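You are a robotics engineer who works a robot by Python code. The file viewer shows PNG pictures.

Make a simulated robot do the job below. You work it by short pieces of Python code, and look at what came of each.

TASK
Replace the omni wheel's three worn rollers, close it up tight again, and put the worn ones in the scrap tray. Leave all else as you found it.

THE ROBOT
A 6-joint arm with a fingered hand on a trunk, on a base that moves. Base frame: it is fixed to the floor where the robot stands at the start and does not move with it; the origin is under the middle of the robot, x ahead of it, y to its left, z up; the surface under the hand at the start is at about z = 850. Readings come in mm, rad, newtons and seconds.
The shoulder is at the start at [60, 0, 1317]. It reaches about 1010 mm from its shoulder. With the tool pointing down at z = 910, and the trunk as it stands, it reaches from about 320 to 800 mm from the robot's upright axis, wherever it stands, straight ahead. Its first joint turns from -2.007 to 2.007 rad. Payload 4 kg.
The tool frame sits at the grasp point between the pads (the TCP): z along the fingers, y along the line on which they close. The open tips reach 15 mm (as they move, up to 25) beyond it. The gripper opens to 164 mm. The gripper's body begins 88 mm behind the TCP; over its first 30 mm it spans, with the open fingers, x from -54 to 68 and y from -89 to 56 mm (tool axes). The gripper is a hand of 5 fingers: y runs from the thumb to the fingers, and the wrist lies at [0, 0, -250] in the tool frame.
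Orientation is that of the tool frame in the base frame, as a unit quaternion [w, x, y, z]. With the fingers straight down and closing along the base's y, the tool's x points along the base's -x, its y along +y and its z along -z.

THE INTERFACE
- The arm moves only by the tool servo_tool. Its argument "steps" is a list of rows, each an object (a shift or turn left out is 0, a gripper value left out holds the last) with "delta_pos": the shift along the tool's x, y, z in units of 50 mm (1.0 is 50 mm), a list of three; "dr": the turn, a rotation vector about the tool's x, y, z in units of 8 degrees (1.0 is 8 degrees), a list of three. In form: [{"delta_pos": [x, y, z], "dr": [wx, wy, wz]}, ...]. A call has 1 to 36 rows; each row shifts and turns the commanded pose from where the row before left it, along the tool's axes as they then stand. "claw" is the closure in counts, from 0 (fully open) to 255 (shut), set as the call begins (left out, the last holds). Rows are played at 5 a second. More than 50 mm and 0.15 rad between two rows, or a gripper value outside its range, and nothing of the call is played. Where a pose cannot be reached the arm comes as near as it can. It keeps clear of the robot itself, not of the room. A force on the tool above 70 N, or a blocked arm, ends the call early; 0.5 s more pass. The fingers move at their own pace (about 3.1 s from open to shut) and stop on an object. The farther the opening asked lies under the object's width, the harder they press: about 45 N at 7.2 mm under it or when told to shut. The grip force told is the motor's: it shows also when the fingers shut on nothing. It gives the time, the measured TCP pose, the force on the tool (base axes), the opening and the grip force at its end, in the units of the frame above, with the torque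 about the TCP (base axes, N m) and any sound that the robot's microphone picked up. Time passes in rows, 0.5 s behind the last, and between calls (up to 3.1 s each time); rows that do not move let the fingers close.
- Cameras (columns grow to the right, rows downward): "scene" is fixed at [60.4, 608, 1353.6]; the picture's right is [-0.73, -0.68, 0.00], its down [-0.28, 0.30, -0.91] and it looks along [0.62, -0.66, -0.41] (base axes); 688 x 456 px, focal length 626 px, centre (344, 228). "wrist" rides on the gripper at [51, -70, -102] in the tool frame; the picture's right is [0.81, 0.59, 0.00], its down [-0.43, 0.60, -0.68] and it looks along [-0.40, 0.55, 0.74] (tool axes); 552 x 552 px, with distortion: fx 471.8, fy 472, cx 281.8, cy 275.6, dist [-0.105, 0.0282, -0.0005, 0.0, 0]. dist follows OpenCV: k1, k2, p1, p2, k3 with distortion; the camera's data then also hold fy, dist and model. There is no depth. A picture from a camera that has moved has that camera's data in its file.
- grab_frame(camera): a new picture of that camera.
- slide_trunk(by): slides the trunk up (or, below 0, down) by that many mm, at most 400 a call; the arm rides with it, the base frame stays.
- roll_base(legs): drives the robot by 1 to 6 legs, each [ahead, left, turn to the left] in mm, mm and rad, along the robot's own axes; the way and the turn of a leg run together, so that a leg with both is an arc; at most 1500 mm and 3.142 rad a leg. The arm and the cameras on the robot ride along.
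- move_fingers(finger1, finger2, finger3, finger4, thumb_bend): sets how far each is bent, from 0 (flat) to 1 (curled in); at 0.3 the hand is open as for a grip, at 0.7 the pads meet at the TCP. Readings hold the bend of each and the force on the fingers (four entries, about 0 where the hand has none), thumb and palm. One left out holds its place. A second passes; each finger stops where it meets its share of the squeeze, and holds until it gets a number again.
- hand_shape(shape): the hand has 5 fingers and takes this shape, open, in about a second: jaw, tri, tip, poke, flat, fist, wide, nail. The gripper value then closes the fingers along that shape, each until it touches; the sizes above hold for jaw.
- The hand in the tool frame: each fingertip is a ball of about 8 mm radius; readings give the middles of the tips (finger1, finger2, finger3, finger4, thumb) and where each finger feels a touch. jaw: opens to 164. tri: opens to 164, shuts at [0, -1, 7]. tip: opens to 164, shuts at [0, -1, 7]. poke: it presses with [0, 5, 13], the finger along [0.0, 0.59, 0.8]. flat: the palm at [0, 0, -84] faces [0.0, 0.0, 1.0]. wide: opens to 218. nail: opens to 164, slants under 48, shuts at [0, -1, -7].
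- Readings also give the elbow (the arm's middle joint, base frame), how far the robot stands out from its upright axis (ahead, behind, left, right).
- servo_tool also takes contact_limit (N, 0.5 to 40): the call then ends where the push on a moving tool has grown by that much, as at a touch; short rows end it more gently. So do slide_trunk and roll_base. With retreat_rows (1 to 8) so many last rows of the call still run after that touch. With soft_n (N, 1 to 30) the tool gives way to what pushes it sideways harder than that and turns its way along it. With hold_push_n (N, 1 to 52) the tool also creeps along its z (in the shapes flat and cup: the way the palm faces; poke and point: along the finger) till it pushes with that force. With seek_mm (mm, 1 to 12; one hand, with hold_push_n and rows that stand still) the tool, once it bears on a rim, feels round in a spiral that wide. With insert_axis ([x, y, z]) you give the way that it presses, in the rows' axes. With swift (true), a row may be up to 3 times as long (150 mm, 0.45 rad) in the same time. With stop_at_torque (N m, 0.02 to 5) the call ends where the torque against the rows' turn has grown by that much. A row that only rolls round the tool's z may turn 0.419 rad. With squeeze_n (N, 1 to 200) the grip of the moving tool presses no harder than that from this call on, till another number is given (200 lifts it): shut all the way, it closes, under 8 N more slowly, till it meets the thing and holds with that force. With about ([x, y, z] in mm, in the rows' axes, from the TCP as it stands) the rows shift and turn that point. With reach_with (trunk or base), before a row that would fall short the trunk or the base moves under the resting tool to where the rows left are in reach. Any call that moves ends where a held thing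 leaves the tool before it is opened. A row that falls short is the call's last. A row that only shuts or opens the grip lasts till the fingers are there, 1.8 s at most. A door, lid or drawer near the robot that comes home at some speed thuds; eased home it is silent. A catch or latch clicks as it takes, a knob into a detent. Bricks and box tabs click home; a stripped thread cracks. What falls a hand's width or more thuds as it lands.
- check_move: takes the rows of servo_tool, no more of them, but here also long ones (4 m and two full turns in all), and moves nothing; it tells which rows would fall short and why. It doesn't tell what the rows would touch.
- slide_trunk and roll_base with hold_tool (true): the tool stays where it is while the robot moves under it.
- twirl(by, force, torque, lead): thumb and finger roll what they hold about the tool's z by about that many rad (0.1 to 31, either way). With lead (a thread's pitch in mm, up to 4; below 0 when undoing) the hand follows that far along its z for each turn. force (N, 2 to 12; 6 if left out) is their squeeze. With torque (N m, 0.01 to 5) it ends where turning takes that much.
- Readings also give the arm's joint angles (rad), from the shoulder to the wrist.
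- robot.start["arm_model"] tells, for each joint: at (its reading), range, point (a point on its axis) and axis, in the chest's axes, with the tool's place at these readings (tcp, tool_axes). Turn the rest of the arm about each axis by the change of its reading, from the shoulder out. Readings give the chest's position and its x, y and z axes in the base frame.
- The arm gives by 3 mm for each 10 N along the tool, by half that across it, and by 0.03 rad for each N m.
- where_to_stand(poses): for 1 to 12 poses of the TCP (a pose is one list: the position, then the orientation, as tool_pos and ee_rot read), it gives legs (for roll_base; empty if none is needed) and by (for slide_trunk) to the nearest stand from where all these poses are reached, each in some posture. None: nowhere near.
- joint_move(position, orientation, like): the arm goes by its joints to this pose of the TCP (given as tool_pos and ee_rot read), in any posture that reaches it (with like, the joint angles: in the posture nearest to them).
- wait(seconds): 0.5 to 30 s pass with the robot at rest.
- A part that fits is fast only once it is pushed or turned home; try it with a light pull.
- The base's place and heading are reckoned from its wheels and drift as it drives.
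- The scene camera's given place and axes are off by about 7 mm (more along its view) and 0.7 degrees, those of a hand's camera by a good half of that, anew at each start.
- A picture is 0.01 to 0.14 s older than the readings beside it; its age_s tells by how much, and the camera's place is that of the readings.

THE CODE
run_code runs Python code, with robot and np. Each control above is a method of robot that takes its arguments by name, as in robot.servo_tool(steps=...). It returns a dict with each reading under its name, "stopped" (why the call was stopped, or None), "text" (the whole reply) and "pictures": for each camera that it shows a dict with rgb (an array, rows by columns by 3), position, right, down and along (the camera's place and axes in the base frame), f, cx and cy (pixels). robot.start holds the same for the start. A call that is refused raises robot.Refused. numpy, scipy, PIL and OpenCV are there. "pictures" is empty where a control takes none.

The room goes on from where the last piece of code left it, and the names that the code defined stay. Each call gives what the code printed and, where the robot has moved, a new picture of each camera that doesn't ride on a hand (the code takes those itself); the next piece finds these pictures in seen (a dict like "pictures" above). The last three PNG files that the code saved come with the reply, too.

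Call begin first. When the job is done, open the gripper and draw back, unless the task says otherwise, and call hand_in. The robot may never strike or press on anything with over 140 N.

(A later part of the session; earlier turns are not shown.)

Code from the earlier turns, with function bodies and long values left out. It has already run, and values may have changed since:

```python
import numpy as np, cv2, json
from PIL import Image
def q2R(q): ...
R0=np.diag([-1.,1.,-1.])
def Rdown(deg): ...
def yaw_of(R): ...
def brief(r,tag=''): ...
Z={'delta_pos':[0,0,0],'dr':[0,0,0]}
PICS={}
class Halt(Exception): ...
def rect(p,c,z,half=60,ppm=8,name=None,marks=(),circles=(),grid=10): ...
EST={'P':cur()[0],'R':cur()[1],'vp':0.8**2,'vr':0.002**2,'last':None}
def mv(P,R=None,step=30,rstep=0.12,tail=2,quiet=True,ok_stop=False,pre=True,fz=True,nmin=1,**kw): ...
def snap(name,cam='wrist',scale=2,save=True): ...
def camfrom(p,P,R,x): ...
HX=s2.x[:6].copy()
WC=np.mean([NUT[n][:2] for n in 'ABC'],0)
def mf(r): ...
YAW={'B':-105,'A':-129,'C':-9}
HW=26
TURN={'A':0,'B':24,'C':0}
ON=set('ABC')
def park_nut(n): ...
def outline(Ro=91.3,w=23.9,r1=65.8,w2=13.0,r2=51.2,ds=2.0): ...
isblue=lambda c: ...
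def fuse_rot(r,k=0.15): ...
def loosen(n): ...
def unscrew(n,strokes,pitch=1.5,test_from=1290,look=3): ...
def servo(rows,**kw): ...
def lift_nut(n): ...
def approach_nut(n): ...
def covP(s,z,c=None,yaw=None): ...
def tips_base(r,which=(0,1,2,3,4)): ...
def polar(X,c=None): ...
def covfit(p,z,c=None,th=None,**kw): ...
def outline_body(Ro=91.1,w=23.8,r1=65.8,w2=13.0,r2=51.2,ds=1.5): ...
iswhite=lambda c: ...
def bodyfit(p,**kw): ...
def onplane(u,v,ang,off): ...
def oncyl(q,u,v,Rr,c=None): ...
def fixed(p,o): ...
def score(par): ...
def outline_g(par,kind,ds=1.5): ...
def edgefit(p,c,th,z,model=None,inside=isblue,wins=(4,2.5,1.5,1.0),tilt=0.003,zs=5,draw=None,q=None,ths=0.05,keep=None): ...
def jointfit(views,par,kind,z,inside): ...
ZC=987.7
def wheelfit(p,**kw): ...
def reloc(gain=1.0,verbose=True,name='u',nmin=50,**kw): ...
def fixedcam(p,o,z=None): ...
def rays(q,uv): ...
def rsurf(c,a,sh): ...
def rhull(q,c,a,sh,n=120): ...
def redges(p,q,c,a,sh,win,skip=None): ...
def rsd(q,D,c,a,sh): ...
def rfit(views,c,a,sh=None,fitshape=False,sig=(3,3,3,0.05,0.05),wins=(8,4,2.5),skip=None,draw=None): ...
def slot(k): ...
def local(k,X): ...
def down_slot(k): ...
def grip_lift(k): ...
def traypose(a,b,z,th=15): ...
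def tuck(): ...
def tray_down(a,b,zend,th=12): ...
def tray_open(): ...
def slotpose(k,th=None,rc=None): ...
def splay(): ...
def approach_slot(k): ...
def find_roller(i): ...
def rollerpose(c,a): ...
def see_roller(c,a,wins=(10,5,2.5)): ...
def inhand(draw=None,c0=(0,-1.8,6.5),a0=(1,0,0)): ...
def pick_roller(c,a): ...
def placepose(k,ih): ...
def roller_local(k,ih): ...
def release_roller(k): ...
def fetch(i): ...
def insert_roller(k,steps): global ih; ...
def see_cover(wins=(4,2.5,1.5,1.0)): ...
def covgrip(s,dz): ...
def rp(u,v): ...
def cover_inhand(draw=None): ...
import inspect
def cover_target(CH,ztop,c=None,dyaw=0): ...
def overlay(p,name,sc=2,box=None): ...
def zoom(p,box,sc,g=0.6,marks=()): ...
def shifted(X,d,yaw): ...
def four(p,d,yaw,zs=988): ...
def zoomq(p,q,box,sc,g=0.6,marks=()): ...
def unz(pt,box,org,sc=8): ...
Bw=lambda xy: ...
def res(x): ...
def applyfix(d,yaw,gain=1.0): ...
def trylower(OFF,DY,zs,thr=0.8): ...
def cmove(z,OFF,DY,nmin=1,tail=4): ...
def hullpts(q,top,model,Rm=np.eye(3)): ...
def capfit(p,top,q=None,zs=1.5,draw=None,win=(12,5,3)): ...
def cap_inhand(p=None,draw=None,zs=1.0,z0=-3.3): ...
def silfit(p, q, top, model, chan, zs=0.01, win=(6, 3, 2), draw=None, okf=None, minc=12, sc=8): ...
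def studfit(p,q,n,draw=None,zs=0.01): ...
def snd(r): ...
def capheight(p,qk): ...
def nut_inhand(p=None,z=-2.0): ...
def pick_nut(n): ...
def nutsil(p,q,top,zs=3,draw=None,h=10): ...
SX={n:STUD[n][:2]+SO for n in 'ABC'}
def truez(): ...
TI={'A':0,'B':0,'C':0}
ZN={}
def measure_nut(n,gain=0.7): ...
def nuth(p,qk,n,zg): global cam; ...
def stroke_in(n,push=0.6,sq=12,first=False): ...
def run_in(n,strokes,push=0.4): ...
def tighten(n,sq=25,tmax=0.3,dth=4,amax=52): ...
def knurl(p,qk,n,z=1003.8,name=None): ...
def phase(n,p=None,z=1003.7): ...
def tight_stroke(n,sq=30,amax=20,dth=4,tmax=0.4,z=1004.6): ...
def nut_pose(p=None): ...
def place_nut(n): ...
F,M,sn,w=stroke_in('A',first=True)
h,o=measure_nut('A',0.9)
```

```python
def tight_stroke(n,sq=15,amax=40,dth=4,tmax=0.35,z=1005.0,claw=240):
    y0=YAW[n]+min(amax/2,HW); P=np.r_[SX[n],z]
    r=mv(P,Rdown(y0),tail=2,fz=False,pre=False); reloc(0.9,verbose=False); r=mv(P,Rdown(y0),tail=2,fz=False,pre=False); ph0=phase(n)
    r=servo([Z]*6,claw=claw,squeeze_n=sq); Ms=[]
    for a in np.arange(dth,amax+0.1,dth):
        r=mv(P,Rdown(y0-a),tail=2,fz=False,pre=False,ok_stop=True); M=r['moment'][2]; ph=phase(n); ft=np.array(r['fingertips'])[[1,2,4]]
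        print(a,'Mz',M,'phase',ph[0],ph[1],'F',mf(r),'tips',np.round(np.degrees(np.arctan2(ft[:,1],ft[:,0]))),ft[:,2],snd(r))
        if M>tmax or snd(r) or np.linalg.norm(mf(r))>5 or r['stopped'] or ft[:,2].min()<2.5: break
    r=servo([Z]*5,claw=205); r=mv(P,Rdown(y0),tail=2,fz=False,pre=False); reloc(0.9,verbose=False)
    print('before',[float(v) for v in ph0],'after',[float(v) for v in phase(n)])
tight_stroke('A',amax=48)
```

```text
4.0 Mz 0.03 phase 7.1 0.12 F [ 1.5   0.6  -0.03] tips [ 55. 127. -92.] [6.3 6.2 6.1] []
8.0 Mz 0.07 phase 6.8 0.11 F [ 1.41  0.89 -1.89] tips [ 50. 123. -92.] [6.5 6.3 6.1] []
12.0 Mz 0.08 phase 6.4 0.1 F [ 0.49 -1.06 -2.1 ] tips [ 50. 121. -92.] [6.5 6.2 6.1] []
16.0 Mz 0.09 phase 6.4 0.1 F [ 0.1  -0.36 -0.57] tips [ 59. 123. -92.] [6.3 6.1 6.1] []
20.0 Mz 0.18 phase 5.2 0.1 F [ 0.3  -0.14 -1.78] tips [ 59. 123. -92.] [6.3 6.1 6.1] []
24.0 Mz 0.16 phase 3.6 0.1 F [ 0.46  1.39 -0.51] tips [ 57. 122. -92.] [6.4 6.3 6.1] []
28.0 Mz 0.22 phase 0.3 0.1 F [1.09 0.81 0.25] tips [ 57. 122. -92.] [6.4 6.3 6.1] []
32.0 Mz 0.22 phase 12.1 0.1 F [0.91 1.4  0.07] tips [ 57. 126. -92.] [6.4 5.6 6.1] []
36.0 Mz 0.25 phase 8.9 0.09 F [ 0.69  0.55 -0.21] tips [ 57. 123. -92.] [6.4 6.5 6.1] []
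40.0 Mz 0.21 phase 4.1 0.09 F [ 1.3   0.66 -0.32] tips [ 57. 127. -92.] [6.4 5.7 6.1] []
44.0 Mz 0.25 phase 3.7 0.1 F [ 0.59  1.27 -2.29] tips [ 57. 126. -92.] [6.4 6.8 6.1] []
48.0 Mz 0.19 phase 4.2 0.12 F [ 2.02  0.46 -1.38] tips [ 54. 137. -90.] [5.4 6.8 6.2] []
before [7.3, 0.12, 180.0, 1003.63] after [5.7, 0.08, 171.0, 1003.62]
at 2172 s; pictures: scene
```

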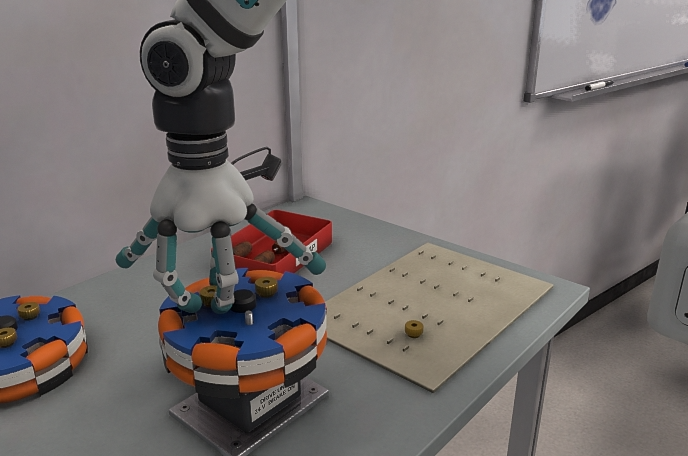

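```python
tight_stroke('A',sq=20,amax=44,claw=245,z=1004.5)
```

```text
4.0 Mz 0.05 phase 5.4 0.13 F [-0.62 -0.64 -0.29] tips [ 52. 123. -89.] [6.4 6.7 5.6] []
8.0 Mz 0.14 phase 5.1 0.12 F [1.35 0.97 0.04] tips [ 47. 122. -89.] [7.1 5.6 5.6] []
12.0 Mz 0.25 phase 4.3 0.11 F [ 0.84  0.45 -0.69] tips [ 51. 122. -89.] [7.6 5.6 5.6] []
16.0 Mz 0.1 phase 2.6 0.12 F [-3.26 -0.47 -1.97] tips [ 55. 125. -89.] [6.3 7.  5.6] []
20.0 Mz 0.15 phase 2.2 0.12 F [-4.64 -0.61 -1.45] tips [ 55. 125. -89.] [6.3 7.  5.6] []
24.0 Mz 0.17 phase 2.2 0.09 F [-4.02  0.09 -1.03] tips [ 49. 136. -90.] [5.8 7.7 5.2] []
28.0 Mz 0.17 phase 2.3 0.07 F [-3.34  0.22 -1.71] tips [ 49. 132. -90.] [5.8 7.5 5.2] []
32.0 Mz 0.2 phase 1.8 0.09 F [-3.63 -0.26 -2.07] tips [ 49. 129. -90.] [5.8 6.8 5.2] []
36.0 Mz 0.04 phase 2.0 0.11 F [ 1.01  0.75 -3.07] tips [ 82. 120. -89.] [5.4 5.4 5.9] []
40.0 Mz -0.02 phase 2.2 0.12 F [ 5.28  3.54 -2.75] tips [ 67. 146. -89.] [5.5 4.6 5.9] []
before [5.2, 0.11, 181.0, 1003.59] after [3.7, 0.12, 181.0, 1003.61]
at 2191 s; pictures: scene
```

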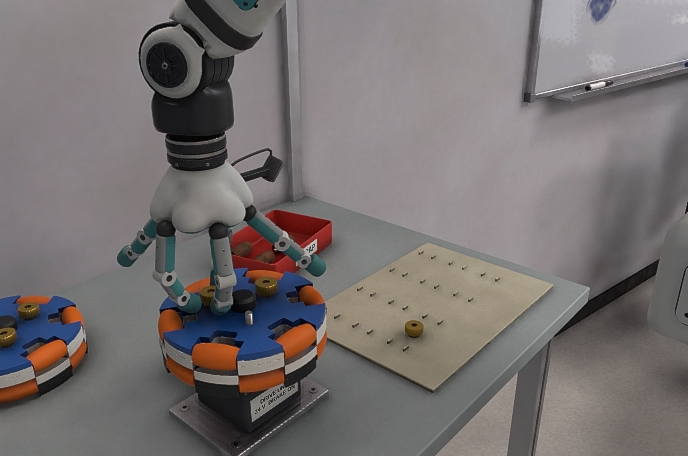

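```python
ON.add('A')
r=mv(EST['P']+[0,0,20],step=5,tail=1,fz=False); print(mf(r))
r=servo([Z]*1,claw=185,squeeze_n=12)
pick_nut('C'); print(nut_pose(PICS['n_C']))
```

```text
[-0.1  0.6 -0.6]
hole (array([507.75,   3.62]), np.float64(4.1879853940373994), np.float64(0.2946101446869917))
hole (array([507.85,   3.98]), np.float64(4.187025032164786), np.float64(0.19256606985673952))
hole (array([508.08,   4.15]), np.float64(4.0161245425807035), np.float64(0.3033171269690027))
876 [506.8, 3.7, 878.2] [-0.1   0.05  0.02] [0.0, 0.0, 0.1, 0.1, 0.0, 0.0]
873.3 [506.6, 5.1, 874.3] [ 0.29  0.07 -0.28] [0.0, 0.1, 0.0, 0.1, 0.0, 0.0]
 t 2209.0 pos [506.6, 5.0, 874.2] yaw -89.9 F [-0.8, -0.8, -0.1] M [0.01, 0.01, 0.0] w 20.2 g 12.0 stop None
    ['mean force: [-0.08, -0.07, 0.49]', 'touch: [-, [7.8, 9.7, 6.7], [-6.5, 10.6, 7.6], -, [0.6, -12.4, 7.0]]', "joints allow a turn about the tool's z of: [2.967, -2.967]"]
[0.0, 6.7, 7.8, 0.1, 12.3, 0.0] [[89.4, -28.3, 5.4], [11.8, 15.7, 5.8], [-10.1, 15.3, 6.5], [-91.1, -29.3, 3.8], [-0.1, -17.8, 6.5]]
 t 2211.7 pos [506.4, 4.8, 921.9] yaw -89.9 F [0.1, -0.5, -1.4] M [0.04, -0.01, -0.01] w 20.2 g 11.8 stop None
    ['mean force: [-0.22, -0.16, -0.28]', 'touch: [-, [7.7, 10.2, 5.7], [-8.1, 9.5, 6.8], -, [-0.4, -11.8, 6.8]]', "joints allow a turn about the tool's z of: [2.967, -2.967]"]
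(array([-0.51, -0.33,  2.  ]), 3.78, 0.18)
(array([ 0.21, -0.91,  1.  ]), 62, 0.94)
at 2212 s; pictures: scene, n_C.png
```

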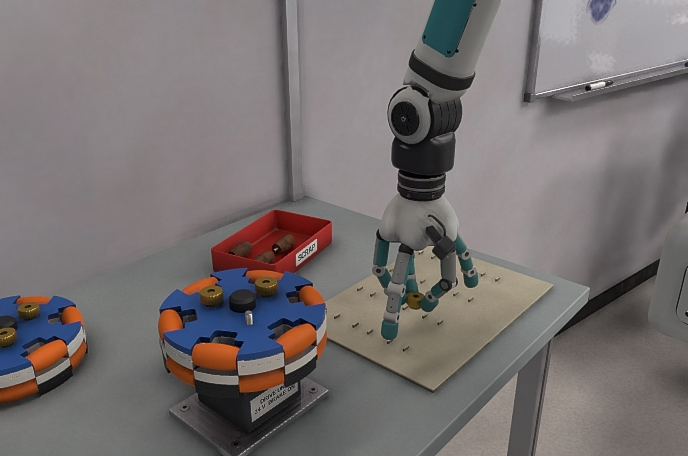

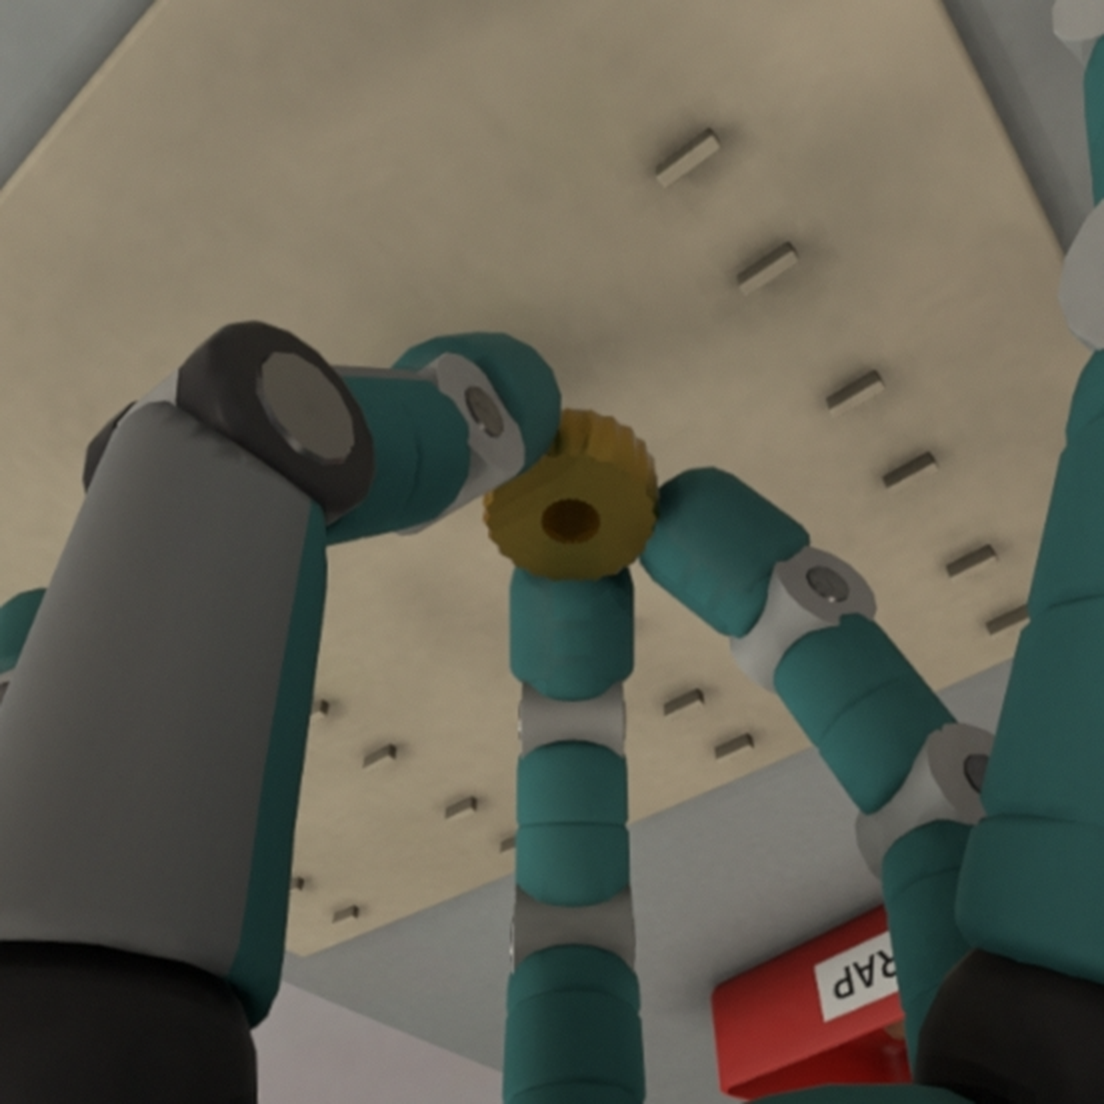

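```python
def nut_pose(p=None,z=-2.0):
    p=p or snap('u',save=False); q=camfrom(p,np.zeros(3),R0,HX); s=nutsil(p,q,[0,0,z],h=10,zs=0.01); return R0.T@s[0],s[1],s[2]
print(nut_pose(PICS['n_C']))
src=inspect.getsource(place_nut).replace('1010.3','1011.0'); exec(src)
zt=place_nut('C')
```

```text
(array([-0.27, -0.16,  2.  ]), 62, 0.7)
reloc [ 2.06 -0.73 -1.46] yaw 0.05 [-0.07 -0.03] 157 0.12
reloc [ 0.72 -0.4   0.64] yaw 0.08 [-0.2   0.01] 160 0.2
stud (array([-0.47, -0.29]), (24, 0.12)) nut (array([-0.31, -0.25,  2.  ]), 44, 0.5) (array([-0.24, -0.33,  1.2 ]), 4.07, 0.08)
1027 [530.8, 267.1, 1026.1] [ 0.17 -0.21 -0.79]
reloc [-0.88  0.23  0.96] yaw 0.08 [-0.04 -0.15] 163 0.19
1022 [528.8, 267.0, 1021.4] [-0.17 -0.22 -0.69]
reloc [ 0.43 -0.04  0.43] yaw 0.08 [-0.04 -0.16] 140 0.18
[ 527.85  267.96 1021.  ] [-0.01 -0.33 -0.44] 1021.4 []
[ 527.85  267.96 1020.1 ] [ 0.16  0.13 -0.22] 1020.1 []
[ 527.85  267.96 1019.2 ] [ 0.06  0.36 -0.22] 1019.8 []
[ 527.85  267.96 1018.3 ] [ 0.    0.03 -0.43] 1018.9 []
[ 527.85  267.96 1017.4 ] [ 0.   -0.14 -0.75] 1017.6 []
[ 527.85  267.96 1016.5 ] [ 0.26 -0.06 -0.34] 1017.3 []
[ 527.85  267.96 1015.6 ] [-0.04  0.15 -0.62] 1015.8 []
[ 527.85  267.96 1014.7 ] [ 0.38 -0.08 -0.38] 1015.3 []
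[ 527.85  267.96 1013.8 ] [ 0.8   0.21 -0.14] 1014.2 []
[ 528.09  268.02 1012.9 ] [ 0.31 -0.2  -0.63] 1013.3 []
[ 528.09  268.02 1012.  ] [ 0.25  0.07 -0.7 ] 1012.0 []
[ 528.09  268.02 1011.1 ] [-0.08 -1.28 -0.62] 1010.5 []
[ 528.06  267.64 1010.2 ] [0.8  0.08 0.03] 1010.3 []
[ 528.3   267.66 1009.3 ] [1.1  1.03 2.38] 1009.9 []
on the thread
at 2234 s; pictures: scene, n_C.png
```

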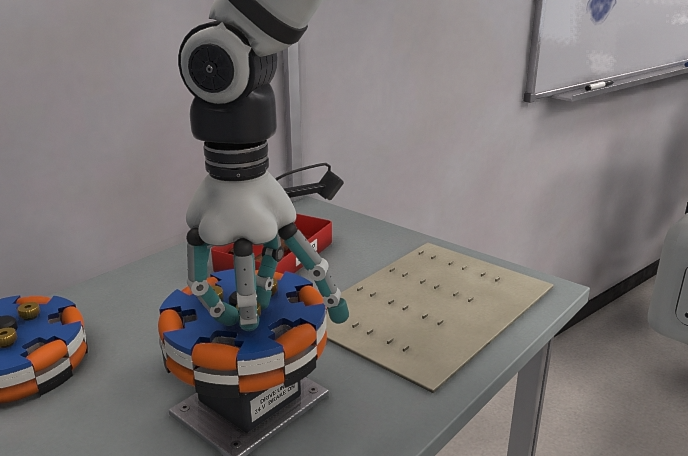

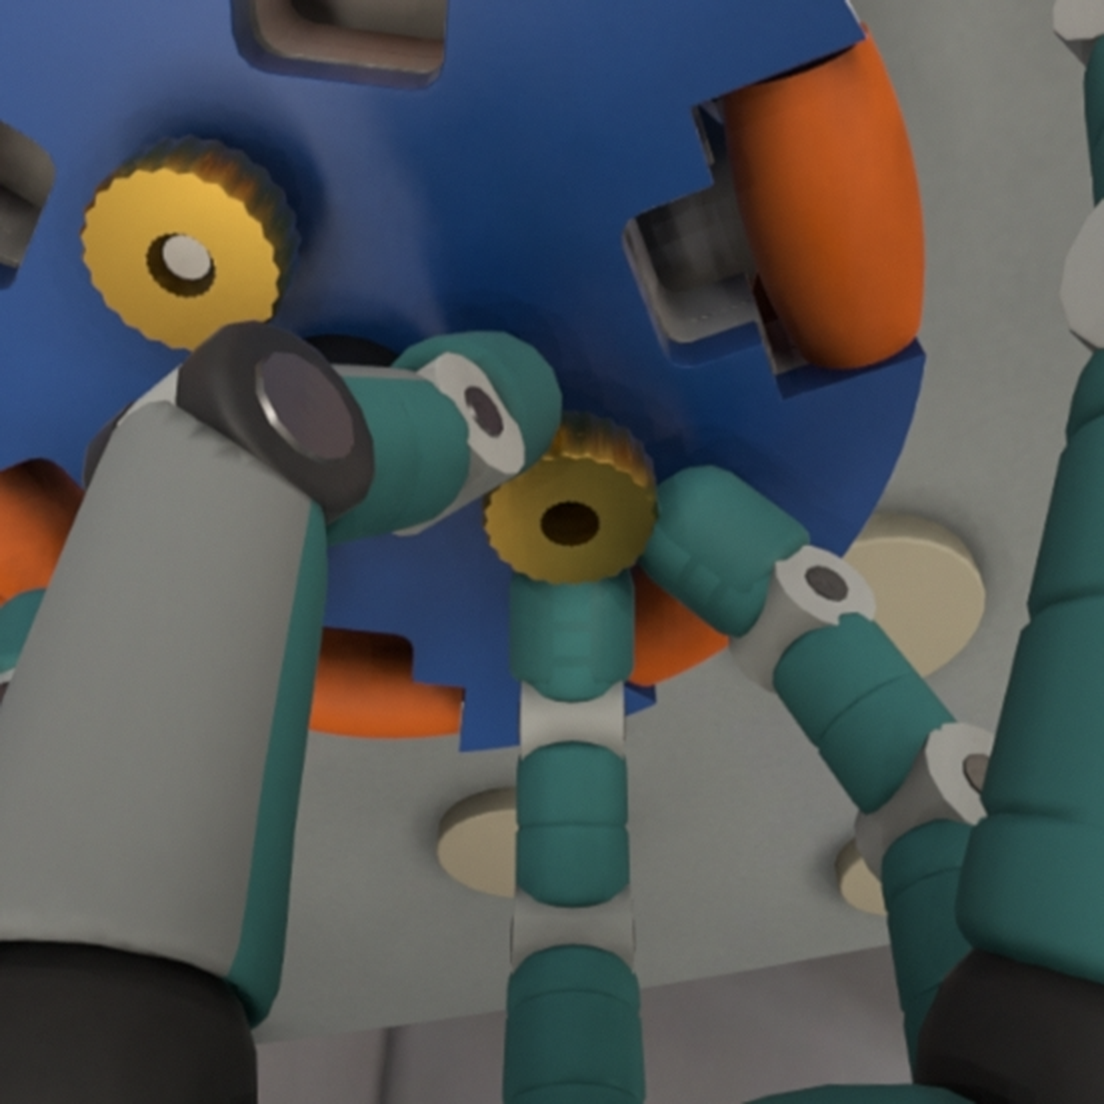

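```python
ZN['C']=1008.0
F,M,sn,w=stroke_in('C',first=True); h,o=measure_nut('C',0.9); print(TI['C'],F,M,sn,h)
run_in('C',15,push=0.7)
```

```text
52 [1.0, 0.9, 0.6] [0.02, 0.01, 0.01] [] (np.float64(1008.8338319442296), np.float64(0.14526814059567125), np.float64(0.07707619966468429))
104 F [0.9, -0.1, 0.3] Mz 0.03 [] 20.1 h [1008.74    0.12    0.07] [-0.23 -0.78 -1.22]
156 F [0.9, 2.2, 0.6] Mz 0.02 [] 22.1 h [1008.5     0.14    0.07] [-0.21  0.12 -0.59]
208 F [1.9, 1.3, 0.3] Mz 0.02 [] 21.5 h [1008.29    0.18    0.05] [ 0.35  0.99 -0.04]
260 F [-1.6, -2.0, -0.3] Mz 0.0 [] 23.1 h [1008.16    0.14    0.06] [ 0.6  -0.31 -1.66]
312 F [-3.5, -0.7, 0.7] Mz 0.04 [] 22.6 h [1008.      0.19    0.06] [ 0.22  0.47 -0.06]
364 F [-2.5, -1.3, 0.1] Mz 0.07 [] 23.1 h [1007.85    0.16    0.07] [-0.67 -0.92 -1.65]
416 F [1.9, 1.2, 0.4] Mz 0.03 [] 21.1 h [1007.66    0.16    0.07] [ 0.29 -0.15 -0.69]
468 F [-3.2, 1.3, -0.4] Mz 0.02 [] 22.4 h [1007.51    0.21    0.07] [-0.38  0.9   0.14]
520 F [-0.1, -1.0, 0.5] Mz 0.04 [] 22.5 h [1007.27    0.16    0.06] [ 0.18 -0.62 -0.15]
572 F [-0.4, -0.2, 1.1] Mz 0.02 [] 22.6 h [1007.09    0.1     0.05] [-0.    0.56 -1.3 ]
624 F [-3.0, -1.3, 1.0] Mz 0.03 [] 21.8 h [1007.      0.18    0.06] [ 0.29 -0.96 -1.98]
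676 F [-2.6, 2.0, 0.2] Mz 0.01 [] 22.1 h [1006.83    0.17    0.07] [-0.68  0.9  -0.51]
728 F [0.5, -2.2, 0.0] Mz 0.02 [] 21.9 h [1006.52    0.11    0.06] [ 0.08 -0.61  0.45]
780 F [0.3, 0.7, 0.2] Mz 0.06 [] 22.2 h [1006.38    0.11    0.05] [ 0.65  0.22 -1.4 ]
832 F [-1.3, -1.1, 0.0] Mz 0.02 [] 21.4 h [1006.2     0.14    0.06] [-0.37  0.1  -0.76]
took 136.66632270812988
at 2339 s; pictures: scene
```

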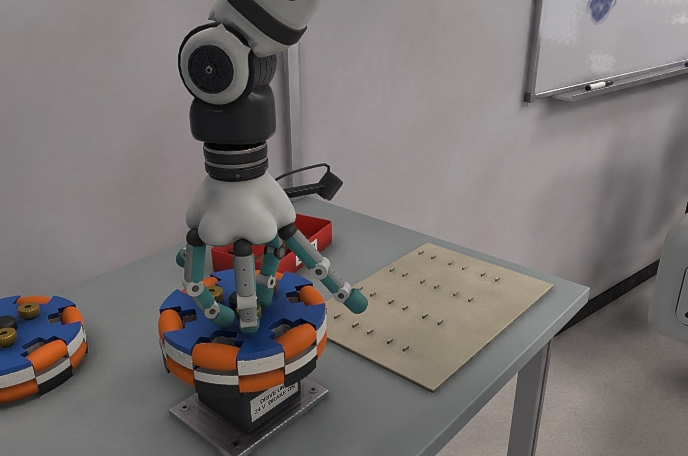

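```python
run_in('C',17,push=0.4)
```

```text
884 F [-0.9, -1.7, 1.1] Mz 0.04 [] 21.3 h [1006.09    0.05    0.04] [-0.45  0.   -1.04]
936 F [1.2, 1.7, -0.2] Mz 0.03 [] 21.2 h [1005.83    0.14    0.06] [ 0.61 -0.39  0.71]
988 F [0.6, 1.5, -0.4] Mz 0.02 [] 22.7 h [1005.69    0.14    0.05] [-0.08 -0.13 -1.03]
1040 F [1.5, 0.6, -0.3] Mz 0.02 [] 21.4 h [1005.44    0.15    0.06] [0.51 0.41 0.37]
1092 F [-3.2, 0.5, -0.2] Mz -0.02 [] 22.4 h [1005.35    0.18    0.07] [-0.08  0.47  0.38]
1144 F [0.6, 1.0, 0.4] Mz 0.01 [] 20.5 h [1005.19    0.15    0.06] [-0.11 -0.39  0.1 ]
1196 F [0.5, 0.2, -0.5] Mz 0.01 [] 21.2 h [1005.06    0.13    0.05] [ 0.25 -0.13  0.49]
1248 F [-3.6, 0.4, -0.6] Mz 0.07 [] 22.0 h [1004.74    0.16    0.08] [-0.95 -0.52 -0.79]
1300 F [2.2, 0.5, 0.4] Mz 0.0 [] 24.0 h [1004.59    0.16    0.06] [ 0.83  0.4  -0.28]
1352 F [-2.1, -0.9, 0.7] Mz 0.03 [] 21.1 h [1004.43    0.1     0.06] [-0.32  0.38  0.26]
1404 F [-1.0, -1.7, 0.1] Mz 0.03 [] 21.0 h [1004.28    0.09    0.09] [ 0.13  0.22 -0.09]
1456 F [-3.0, 0.0, -0.2] Mz 0.05 [] 22.7 h [1004.11    0.16    0.07] [ 0.36 -0.33 -0.06]
1508 F [-1.2, -1.1, 0.0] Mz 0.04 [] 22.5 h [1004.1     0.16    0.06] [-1.52 -0.14 -0.05]
1560 F [-2.0, -0.1, 0.9] Mz 0.05 [] 21.9 h [1004.01    0.16    0.08] [ 1.05 -0.47  0.23]
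1612 F [-2.0, 3.4, 0.8] Mz 0.16 [] 21.5 h [1003.99    0.15    0.1 ] [ 0.11  0.06 -0.12]
stop
took 239.1140375137329
at 2440 s; pictures: scene
```

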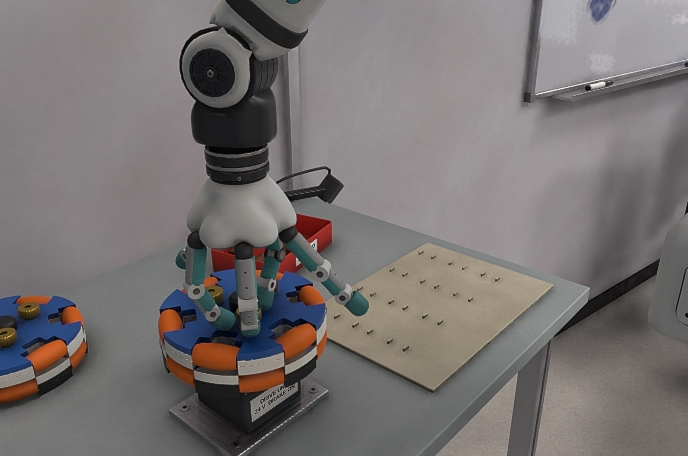

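```python
tight_stroke('C',amax=48)
tight_stroke('C',amax=44)
```

```text
4.0 Mz 0.04 phase 9.3 0.11 F [ 2.37  0.86 -0.11] tips [ 50. 122. -88.] [6.8 6.3 5.8] []
8.0 Mz 0.07 phase 9.5 0.12 F [ 1.59  0.75 -0.05] tips [ 49. 123. -88.] [5.6 7.6 5.8] []
12.0 Mz 0.07 phase 9.4 0.12 F [-0.49  0.61  0.25] tips [ 49. 123. -89.] [5.6 7.6 5.9] []
16.0 Mz 0.15 phase 9.0 0.13 F [-2.4   0.16 -0.21] tips [ 49. 119. -89.] [5.6 5.9 5.9] []
20.0 Mz 0.12 phase 8.5 0.12 F [-3.78  1.25  0.68] tips [ 49. 119. -89.] [5.6 5.9 5.9] []
24.0 Mz 0.13 phase 6.2 0.1 F [-3.29  1.64 -0.33] tips [ 64. 121. -89.] [5.7 5.9 5.9] []
28.0 Mz 0.18 phase 6.1 0.11 F [-1.98  2.29 -0.26] tips [ 57. 124. -90.] [5.9 5.7 5.2] []
32.0 Mz 0.1 phase 3.9 0.1 F [-0.51  2.41 -0.25] tips [ 52. 141. -89.] [6.5 5.8 7.2] []
36.0 Mz 0.07 phase 4.1 0.1 F [ 2.37  0.8  -0.25] tips [ 53. 136. -89.] [7.3 6.2 5.8] []
40.0 Mz 0.11 phase 4.6 0.1 F [ 3.92 -1.48 -0.69] tips [ 50. 129. -89.] [5.9 6.6 5.8] []
44.0 Mz 0.09 phase 4.7 0.09 F [ 1.63 -2.97 -0.07] tips [ 48. 126. -89.] [7.7 5.7 5.8] []
48.0 Mz 0.07 phase 4.5 0.11 F [-0.85 -1.45 -0.14] tips [ 46. 122. -89.] [6.2 5.8 5.8] []
before [9.4, 0.1, 183.0, 1003.98] after [5.0, 0.11, 174.0, 1004.02]
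4.0 Mz 0.07 phase 5.1 0.1 F [ 0.87 -0.19 -0.27] tips [ 52. 125. -89.] [6.2 5.8 4.9] []
8.0 Mz 0.07 phase 4.9 0.11 F [ 1.55  1.65 -2.53] tips [ 50. 125. -92.] [5.9 5.8 4.8] []
12.0 Mz 0.05 phase 4.6 0.11 F [-1.47  1.59 -0.74] tips [ 51. 125. -92.] [6.6 5.8 4.8] []
16.0 Mz 0.11 phase 4.3 0.12 F [-2.19  1.08 -0.54] tips [ 51. 121. -92.] [6.6 6.2 4.8] []
20.0 Mz 0.21 phase 3.5 0.11 F [-3.27  1.82 -1.92] tips [ 49. 124. -92.] [6.2 5.9 4.8] []
24.0 Mz 0.11 phase 3.8 0.08 F [-2.32  1.99 -0.82] tips [ 60. 123. -92.] [4.9 6.4 4.8] []
28.0 Mz 0.14 phase 3.5 0.09 F [-1.32  2.82 -0.25] tips [ 58. 123. -92.] [5.9 6.4 4.8] []
32.0 Mz 0.2 phase 2.0 0.09 F [ 0.51  2.73 -0.71] tips [ 56. 124. -91.] [5.4 5.8 4.5] []
36.0 Mz 0.22 phase 14.5 0.08 F [ 0.08  3.38 -0.25] tips [ 53. 124. -88.] [4.4 5.8 5.1] []
40.0 Mz 0.18 phase 14.5 0.08 F [1.82 0.56 0.09] tips [ 51. 140. -88.] [6.2 5.3 5.1] []
44.0 Mz 0.16 phase 0.1 0.07 F [ 3.33 -0.67 -0.05] tips [ 51. 133. -88.] [5.8 7.  5.1] []
before [5.0, 0.1, 175.0, 1004.0] after [0.8, 0.1, 173.0, 1003.97]
at 2475 s; pictures: scene
```

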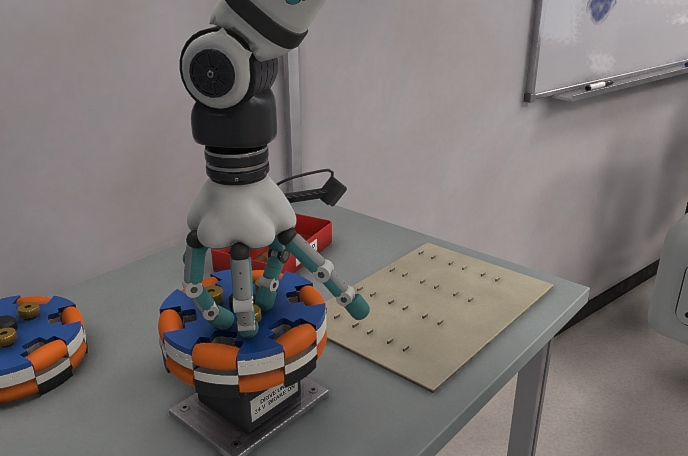

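```python
print(TURN)
def back_test(n,amax=24,dth=3,sq=15,z=1005.5):
    y0=YAW[n]-15; P=np.r_[SX[n],z]
    r=mv(P,Rdown(y0),tail=2,fz=False,pre=False); reloc(0.9,verbose=False); r=mv(P,Rdown(y0),tail=2,fz=False,pre=False); ph0=phase(n)
    r=servo([Z]*6,claw=240,squeeze_n=sq)
    for a in np.arange(dth,amax+0.1,dth):
        r=mv(P,Rdown(y0+a),tail=2,fz=False,pre=False,ok_stop=True); M=r['moment'][2]; ph=phase(n)
        print(a,'Mz',M,'phase',ph[0],ph[1],'F',mf(r),snd(r))
        if M<-0.13 or snd(r) or np.linalg.norm(mf(r))>5 or r['stopped']: break
    r=servo([Z]*5,claw=205); r=mv(P,Rdown(y0),tail=2,fz=False,pre=False); reloc(0.9,verbose=False)
    print('before',[float(v) for v in ph0],'after',[float(v) for v in phase(n)])
back_test('C')
```

```text
{'A': 1508, 'B': np.float64(1504.0), 'C': 1560}
3.0 Mz 0.0 phase 0.2 0.09 F [ 2.14  0.75 -0.31] []
6.0 Mz 0.0 phase 0.1 0.12 F [ 2.34  2.51 -0.21] []
9.0 Mz -0.08 phase 0.4 0.11 F [2.19 1.58 0.49] []
12.0 Mz -0.13 phase 1.3 0.09 F [ 2.18  1.75 -0.24] []
15.0 Mz -0.16 phase 1.6 0.08 F [2.33 1.21 0.18] []
before [0.4, 0.11, 200.0, 1003.89] after [1.6, 0.1, 200.0, 1003.91]
at 2486 s; pictures: scene
```

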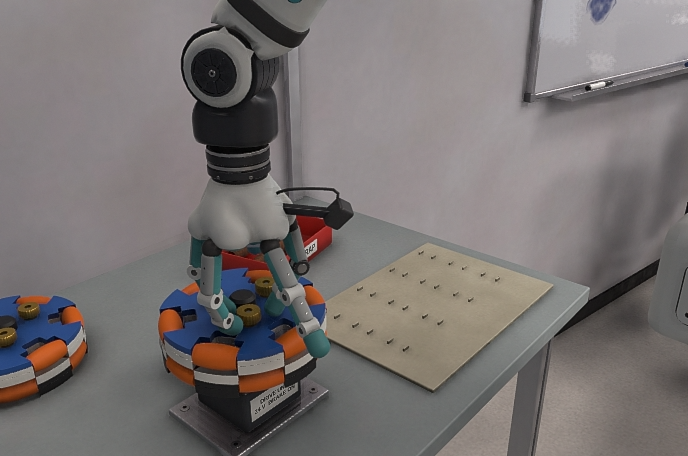

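```python
def final_strokes(n,N=6,sq=15,amp=44,z=1005.3,rstep=0.12,claw=240):
    y0=YAW[n]+amp/2; P=np.r_[SX[n],z]
    r=mv(P,Rdown(y0),tail=2,fz=False,pre=False); reloc(0.9,verbose=False); r=mv(P,Rdown(y0),tail=2,fz=False,pre=False); ph=phase(n)[0]; still=0
    for i in range(N):
        r=servo([Z]*5,claw=claw,squeeze_n=sq); Ms=[]
        for a in (amp*0.6,amp):
            r=mv(P,Rdown(y0-a),rstep=rstep,tail=0,fz=False,pre=False,ok_stop=True); Ms.append(r['moment'][2]); F=r['contact_force']; sn=snd(r)
            if r['stopped'] or np.linalg.norm(F)>6: break
        r=servo([Z]*3,claw=205); r=mv(P,Rdown(y0),rstep=0.16,tail=2,fz=False,pre=False); reloc(0.9,verbose=False); p2=phase(n,PICS['u']); r=mv(P,Rdown(y0),tail=1,fz=False,pre=False)
        d=(ph-p2[0]+2)%15-2; ph=p2[0]; print(n,'Mz',Ms,'F',F,sn,'turned %.1f (mod 15)'%d,'h',p2[3])
        still=still+1 if abs(d)<1.0 else 0
        if still>=2 or sn: break
final_strokes('C')
```

```text
C Mz [0.17, 0.22] F [-1.8, -1.1, -0.9] [] turned 6.4 (mod 15) h 1003.95
C Mz [0.13, 0.23] F [-6.0, 1.2, 0.1] [] turned 5.8 (mod 15) h 1003.95
C Mz [0.12, 0.28] F [-3.5, 2.5, -0.1] [] turned -0.2 (mod 15) h 1004.0
C Mz [0.07, 0.2] F [-2.9, 1.8, 0.3] [] turned 0.5 (mod 15) h 1003.99
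at 2524 s; pictures: scene
```

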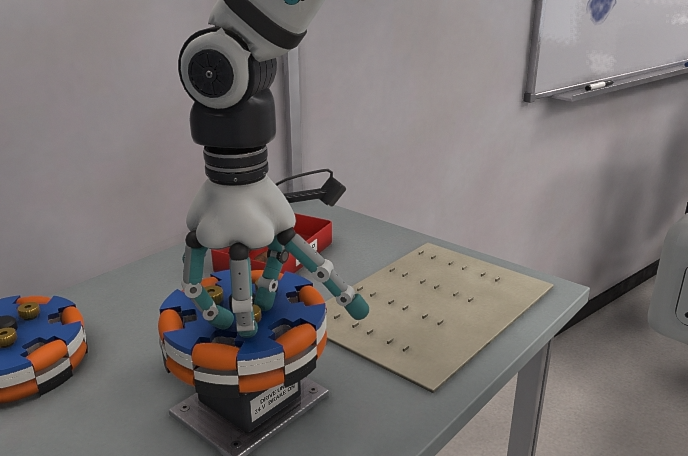

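```python
ON.add('C')
def goto_nut(n,amp=44):
    r=mv(EST['P']+[0,0,18],step=5,tail=0,fz=False); r=mv(np.r_[EST['P'][:2],1050],step=15,tail=0,fz=False,claw=200)
    R=Rdown(YAW[n]+amp/2); r=mv(np.r_[SX[n],1050],R,step=20,tail=3); reloc()
    for z in (1028,1016,1010):
        r=mv(np.r_[SX[n],z],R,step=6,tail=3,fz=False); fuse_rot(r); reloc(verbose=False); print(z,mf(r))
        if np.linalg.norm(mf(r))>2: raise Halt('contact')
goto_nut('B'); final_strokes('B')
```

```text
reloc [-0.17  0.55 -0.03] yaw 0.02 [0.03 0.07] 170 0.13
1028 [-0.08 -0.19 -0.1 ]
1016 [ 0.17  0.16 -0.04]
1010 [0.28 0.14 0.09]
B Mz [0.15, 0.2] F [2.9, 2.3, -0.3] [] turned 3.7 (mod 15) h 1003.8
B Mz [0.16, 0.24] F [1.7, 2.0, 0.3] [] turned -0.3 (mod 15) h 1003.82
B Mz [0.15, 0.27] F [-0.1, 4.2, -1.0] [] turned 4.3 (mod 15) h 1003.67
B Mz [0.07, 0.23] F [0.2, 3.3, -0.5] [] turned -0.3 (mod 15) h 1003.71
B Mz [0.11, 0.24] F [2.7, 3.7, -0.2] [] turned 0.4 (mod 15) h 1003.76
at 2577 s; pictures: scene
```

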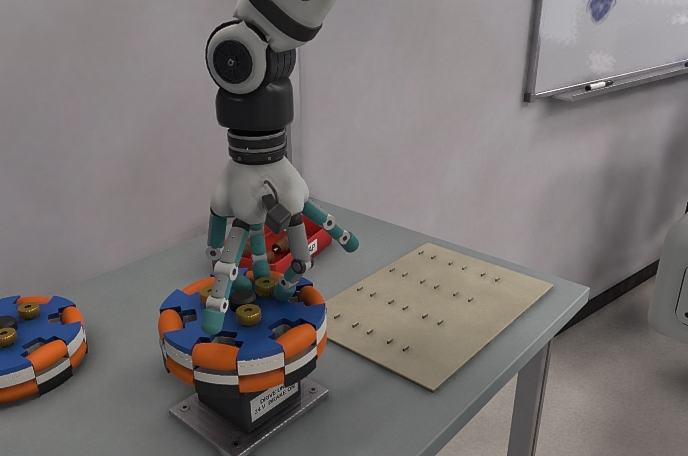

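```python
goto_nut('A'); final_strokes('A')
```

```text
reloc [ 0.04 -0.5  -0.24] yaw 0.04 [-0.09 -0.05] 166 0.12
1028 [0.02 0.17 0.14]
1016 [-0.04 -0.07 -0.49]
1010 [ 0.24 -0.08 -0.05]
A Mz [0.11, 0.25] F [-4.2, -1.2, 0.4] [] turned 6.3 (mod 15) h 1003.63
A Mz [0.08, 0.23] F [-3.5, -1.8, 0.0] [] turned 1.2 (mod 15) h 1003.64
A Mz [0.14, 0.23] F [-5.9, 2.4, 0.9] [] turned 1.0 (mod 15) h 1003.63
A Mz [0.09, 0.31] F [-5.7, -0.9, 0.4] [] turned 0.0 (mod 15) h 1003.67
A Mz [0.07, 0.23] F [-5.5, 0.8, 0.8] [] turned 0.5 (mod 15) h 1003.67
at 2633 s; pictures: scene
```

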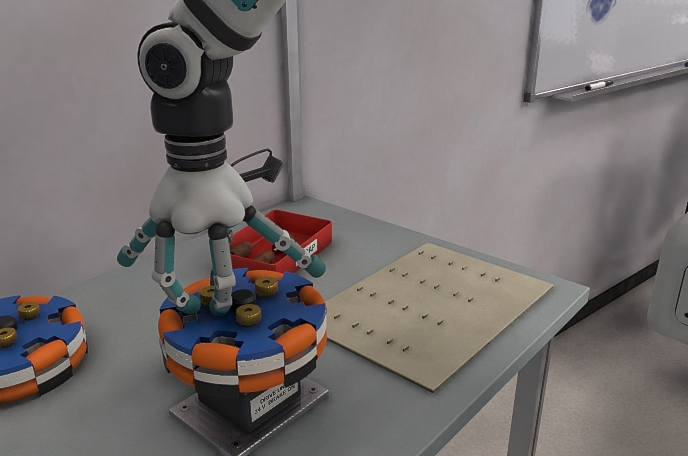

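```python
r=mv(EST['P']+[0,0,18],step=5,tail=0,fz=False); r=mv(np.r_[EST['P'][:2],1060],step=15,tail=0,fz=False)
r=mv(np.r_[WC+[0,-10],1090],Rdown(30),step=20,tail=8,claw=0,squeeze_n=200); reloc()
p=snap('f1'); o=wheelfit(p,tilt=0.02); print(o); qk=fixedcam(p,o,ZC)
print('cap',capheight(p,qk)); print({n:np.round(nuth(p,qk,n,1003.8),2) for n in 'ABC'})
rect(p,WC,ZC,half=110,ppm=4.5,name='f1r');
```

```text
reloc [0.12 1.01 0.14] yaw -0.16 [ 0.12 -0.09] 357 0.12
{'d': array([ 0.1 ,  0.15, -0.04]), 'yaw': -0.07, 'tilt': array([ 0.15, -0.12]), 'n': 356, 'med': 0.1}
cap (np.float64(13.781158392341492), np.float64(-0.048960822649299775))
{'A': array([1003.58,   -0.16,    0.08]), 'B': array([1003.48,    0.02,    0.05]), 'C': array([1003.99,   -0.06,    0.1 ])}
at 2637 s; pictures: scene, f1.png, f1r.png
```

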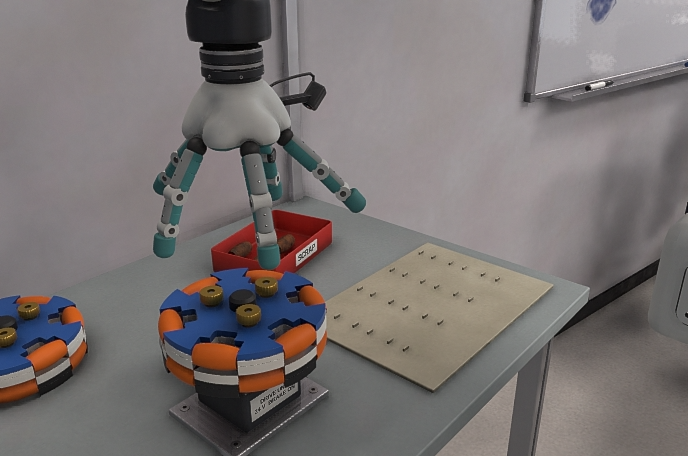

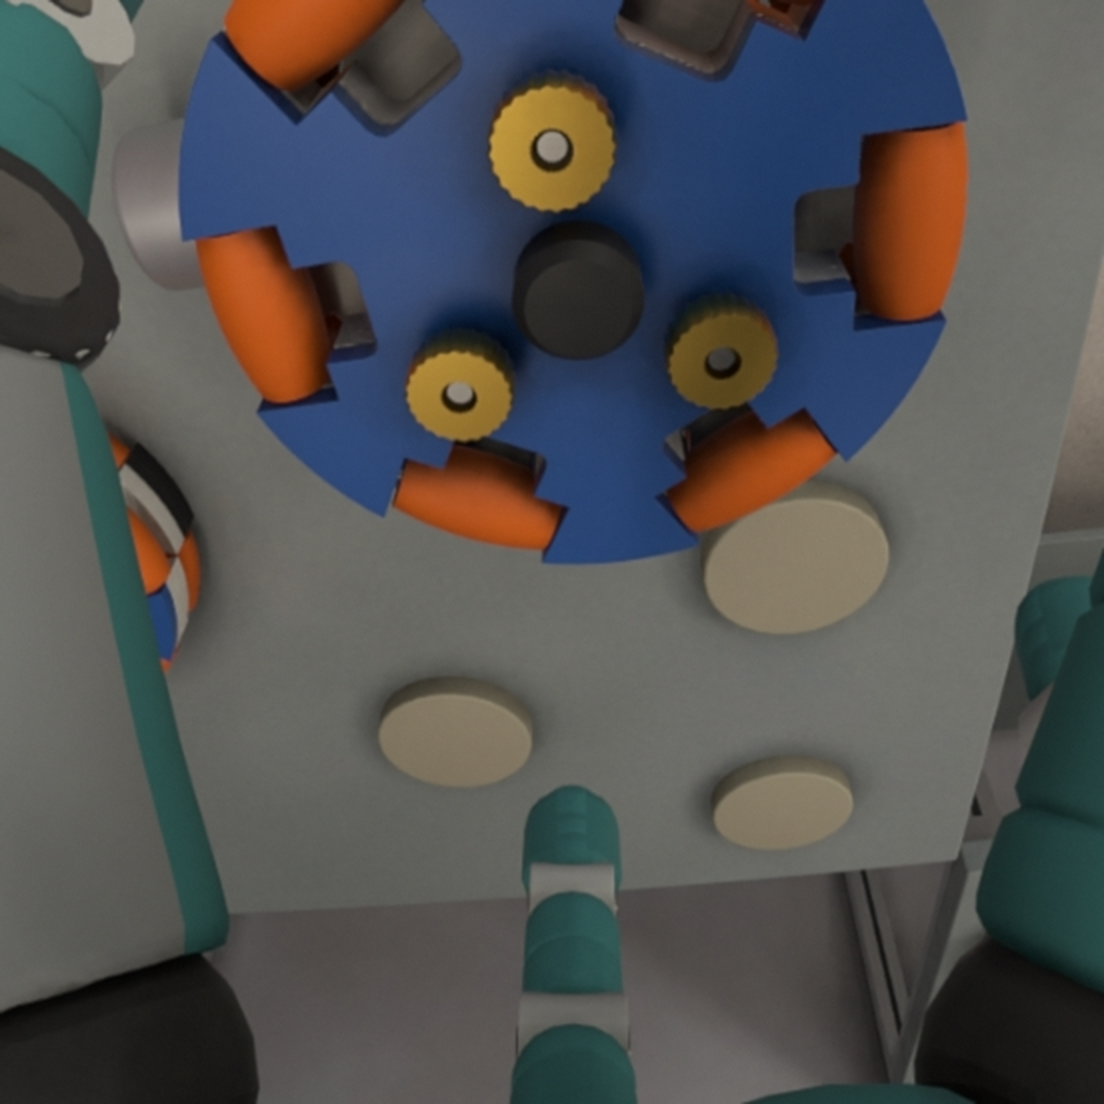

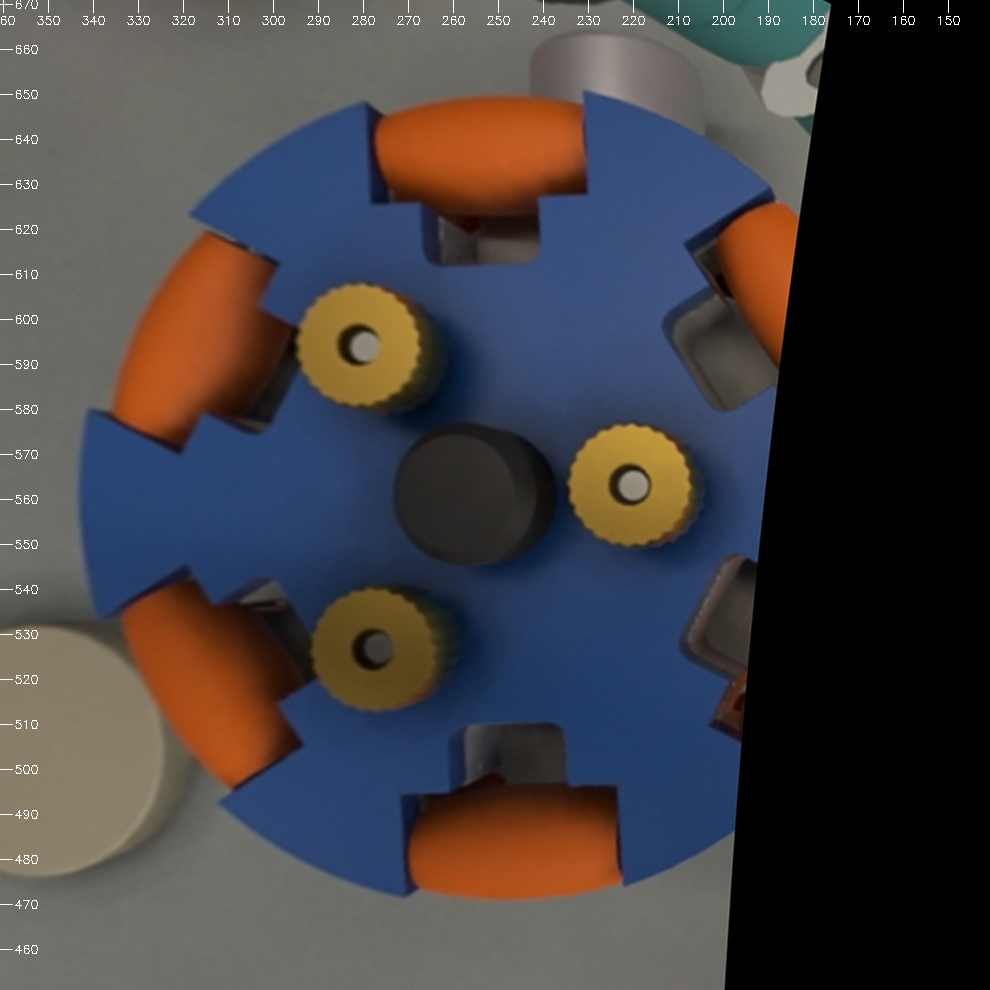

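```python
r=mv(np.r_[WC+[10,20],1130],Rdown(-110),step=20,tail=3); p=snap('f2')
print(robot.start['tool_pos'],robot.start['ee_rot'],yaw_of(q2R(robot.start['ee_rot'])))
```

```text
[574.6, -263.9, 1139.0] [-0.001, 0.0, 1.0, 0.0] -0.0
at 2642 s; pictures: scene, f2.png
```

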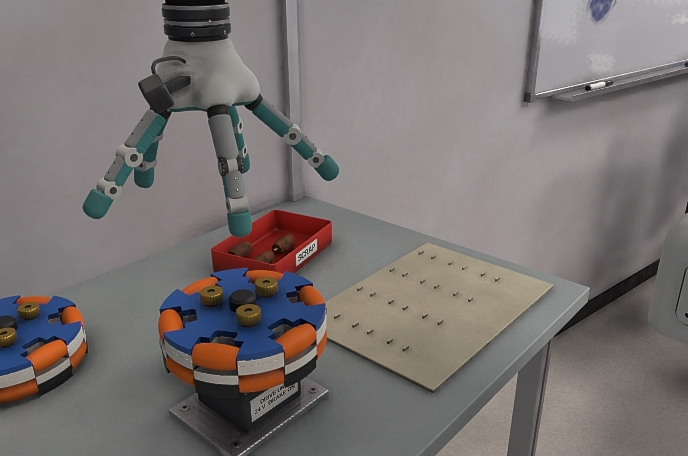

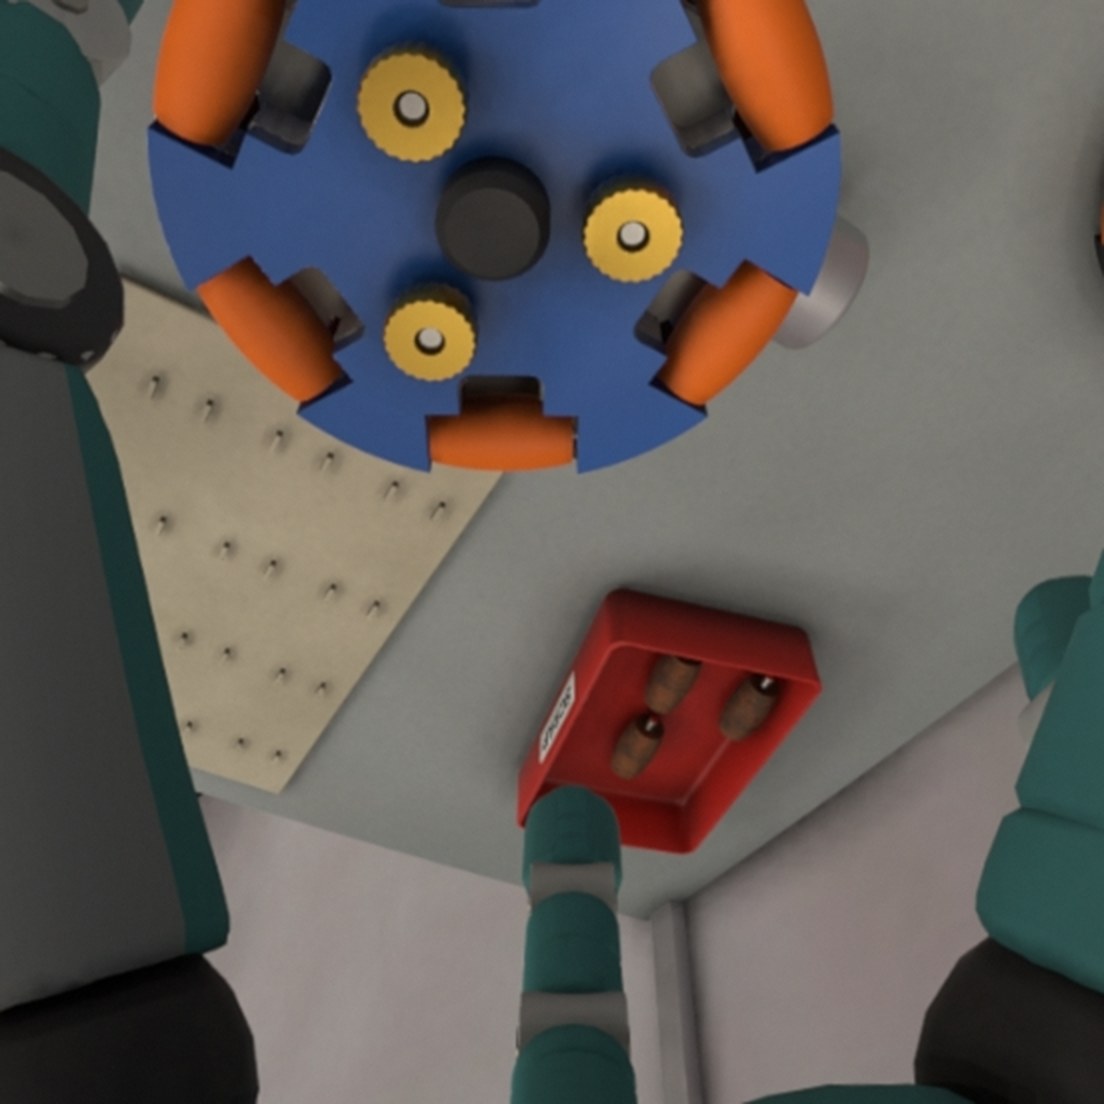

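```python
r=mv(np.array([574.6,-263.9,1139.0]),Rdown(0),step=25,tail=3); brief(r)
s=snap('end',cam='scene',save=False); a=robot.start['pictures']['scene']['rgb']; b=s['rgb']
d=np.clip(np.abs(cv2.GaussianBlur(a,(0,0),1).astype(int)-cv2.GaussianBlur(b,(0,0),1))*4,0,255).astype(np.uint8)
Image.fromarray(np.vstack([np.hstack([a,b]),np.hstack([d,np.zeros_like(d)])])).save('cmp.png')
```

```text
t 2648.0 pos [575.9, -264.1, 1140.2] yaw 0.1 F [0.3, -0.9, -0.2] M [-0.02, 0.03, 0.0] w 163.7 g 0.0 stop None
    ['mean force: [0.15, -0.14, -0.12]', "joints allow a turn about the tool's z of: [5.061, -0.873]"]
at 2648 s; pictures: scene, cmp.png
```

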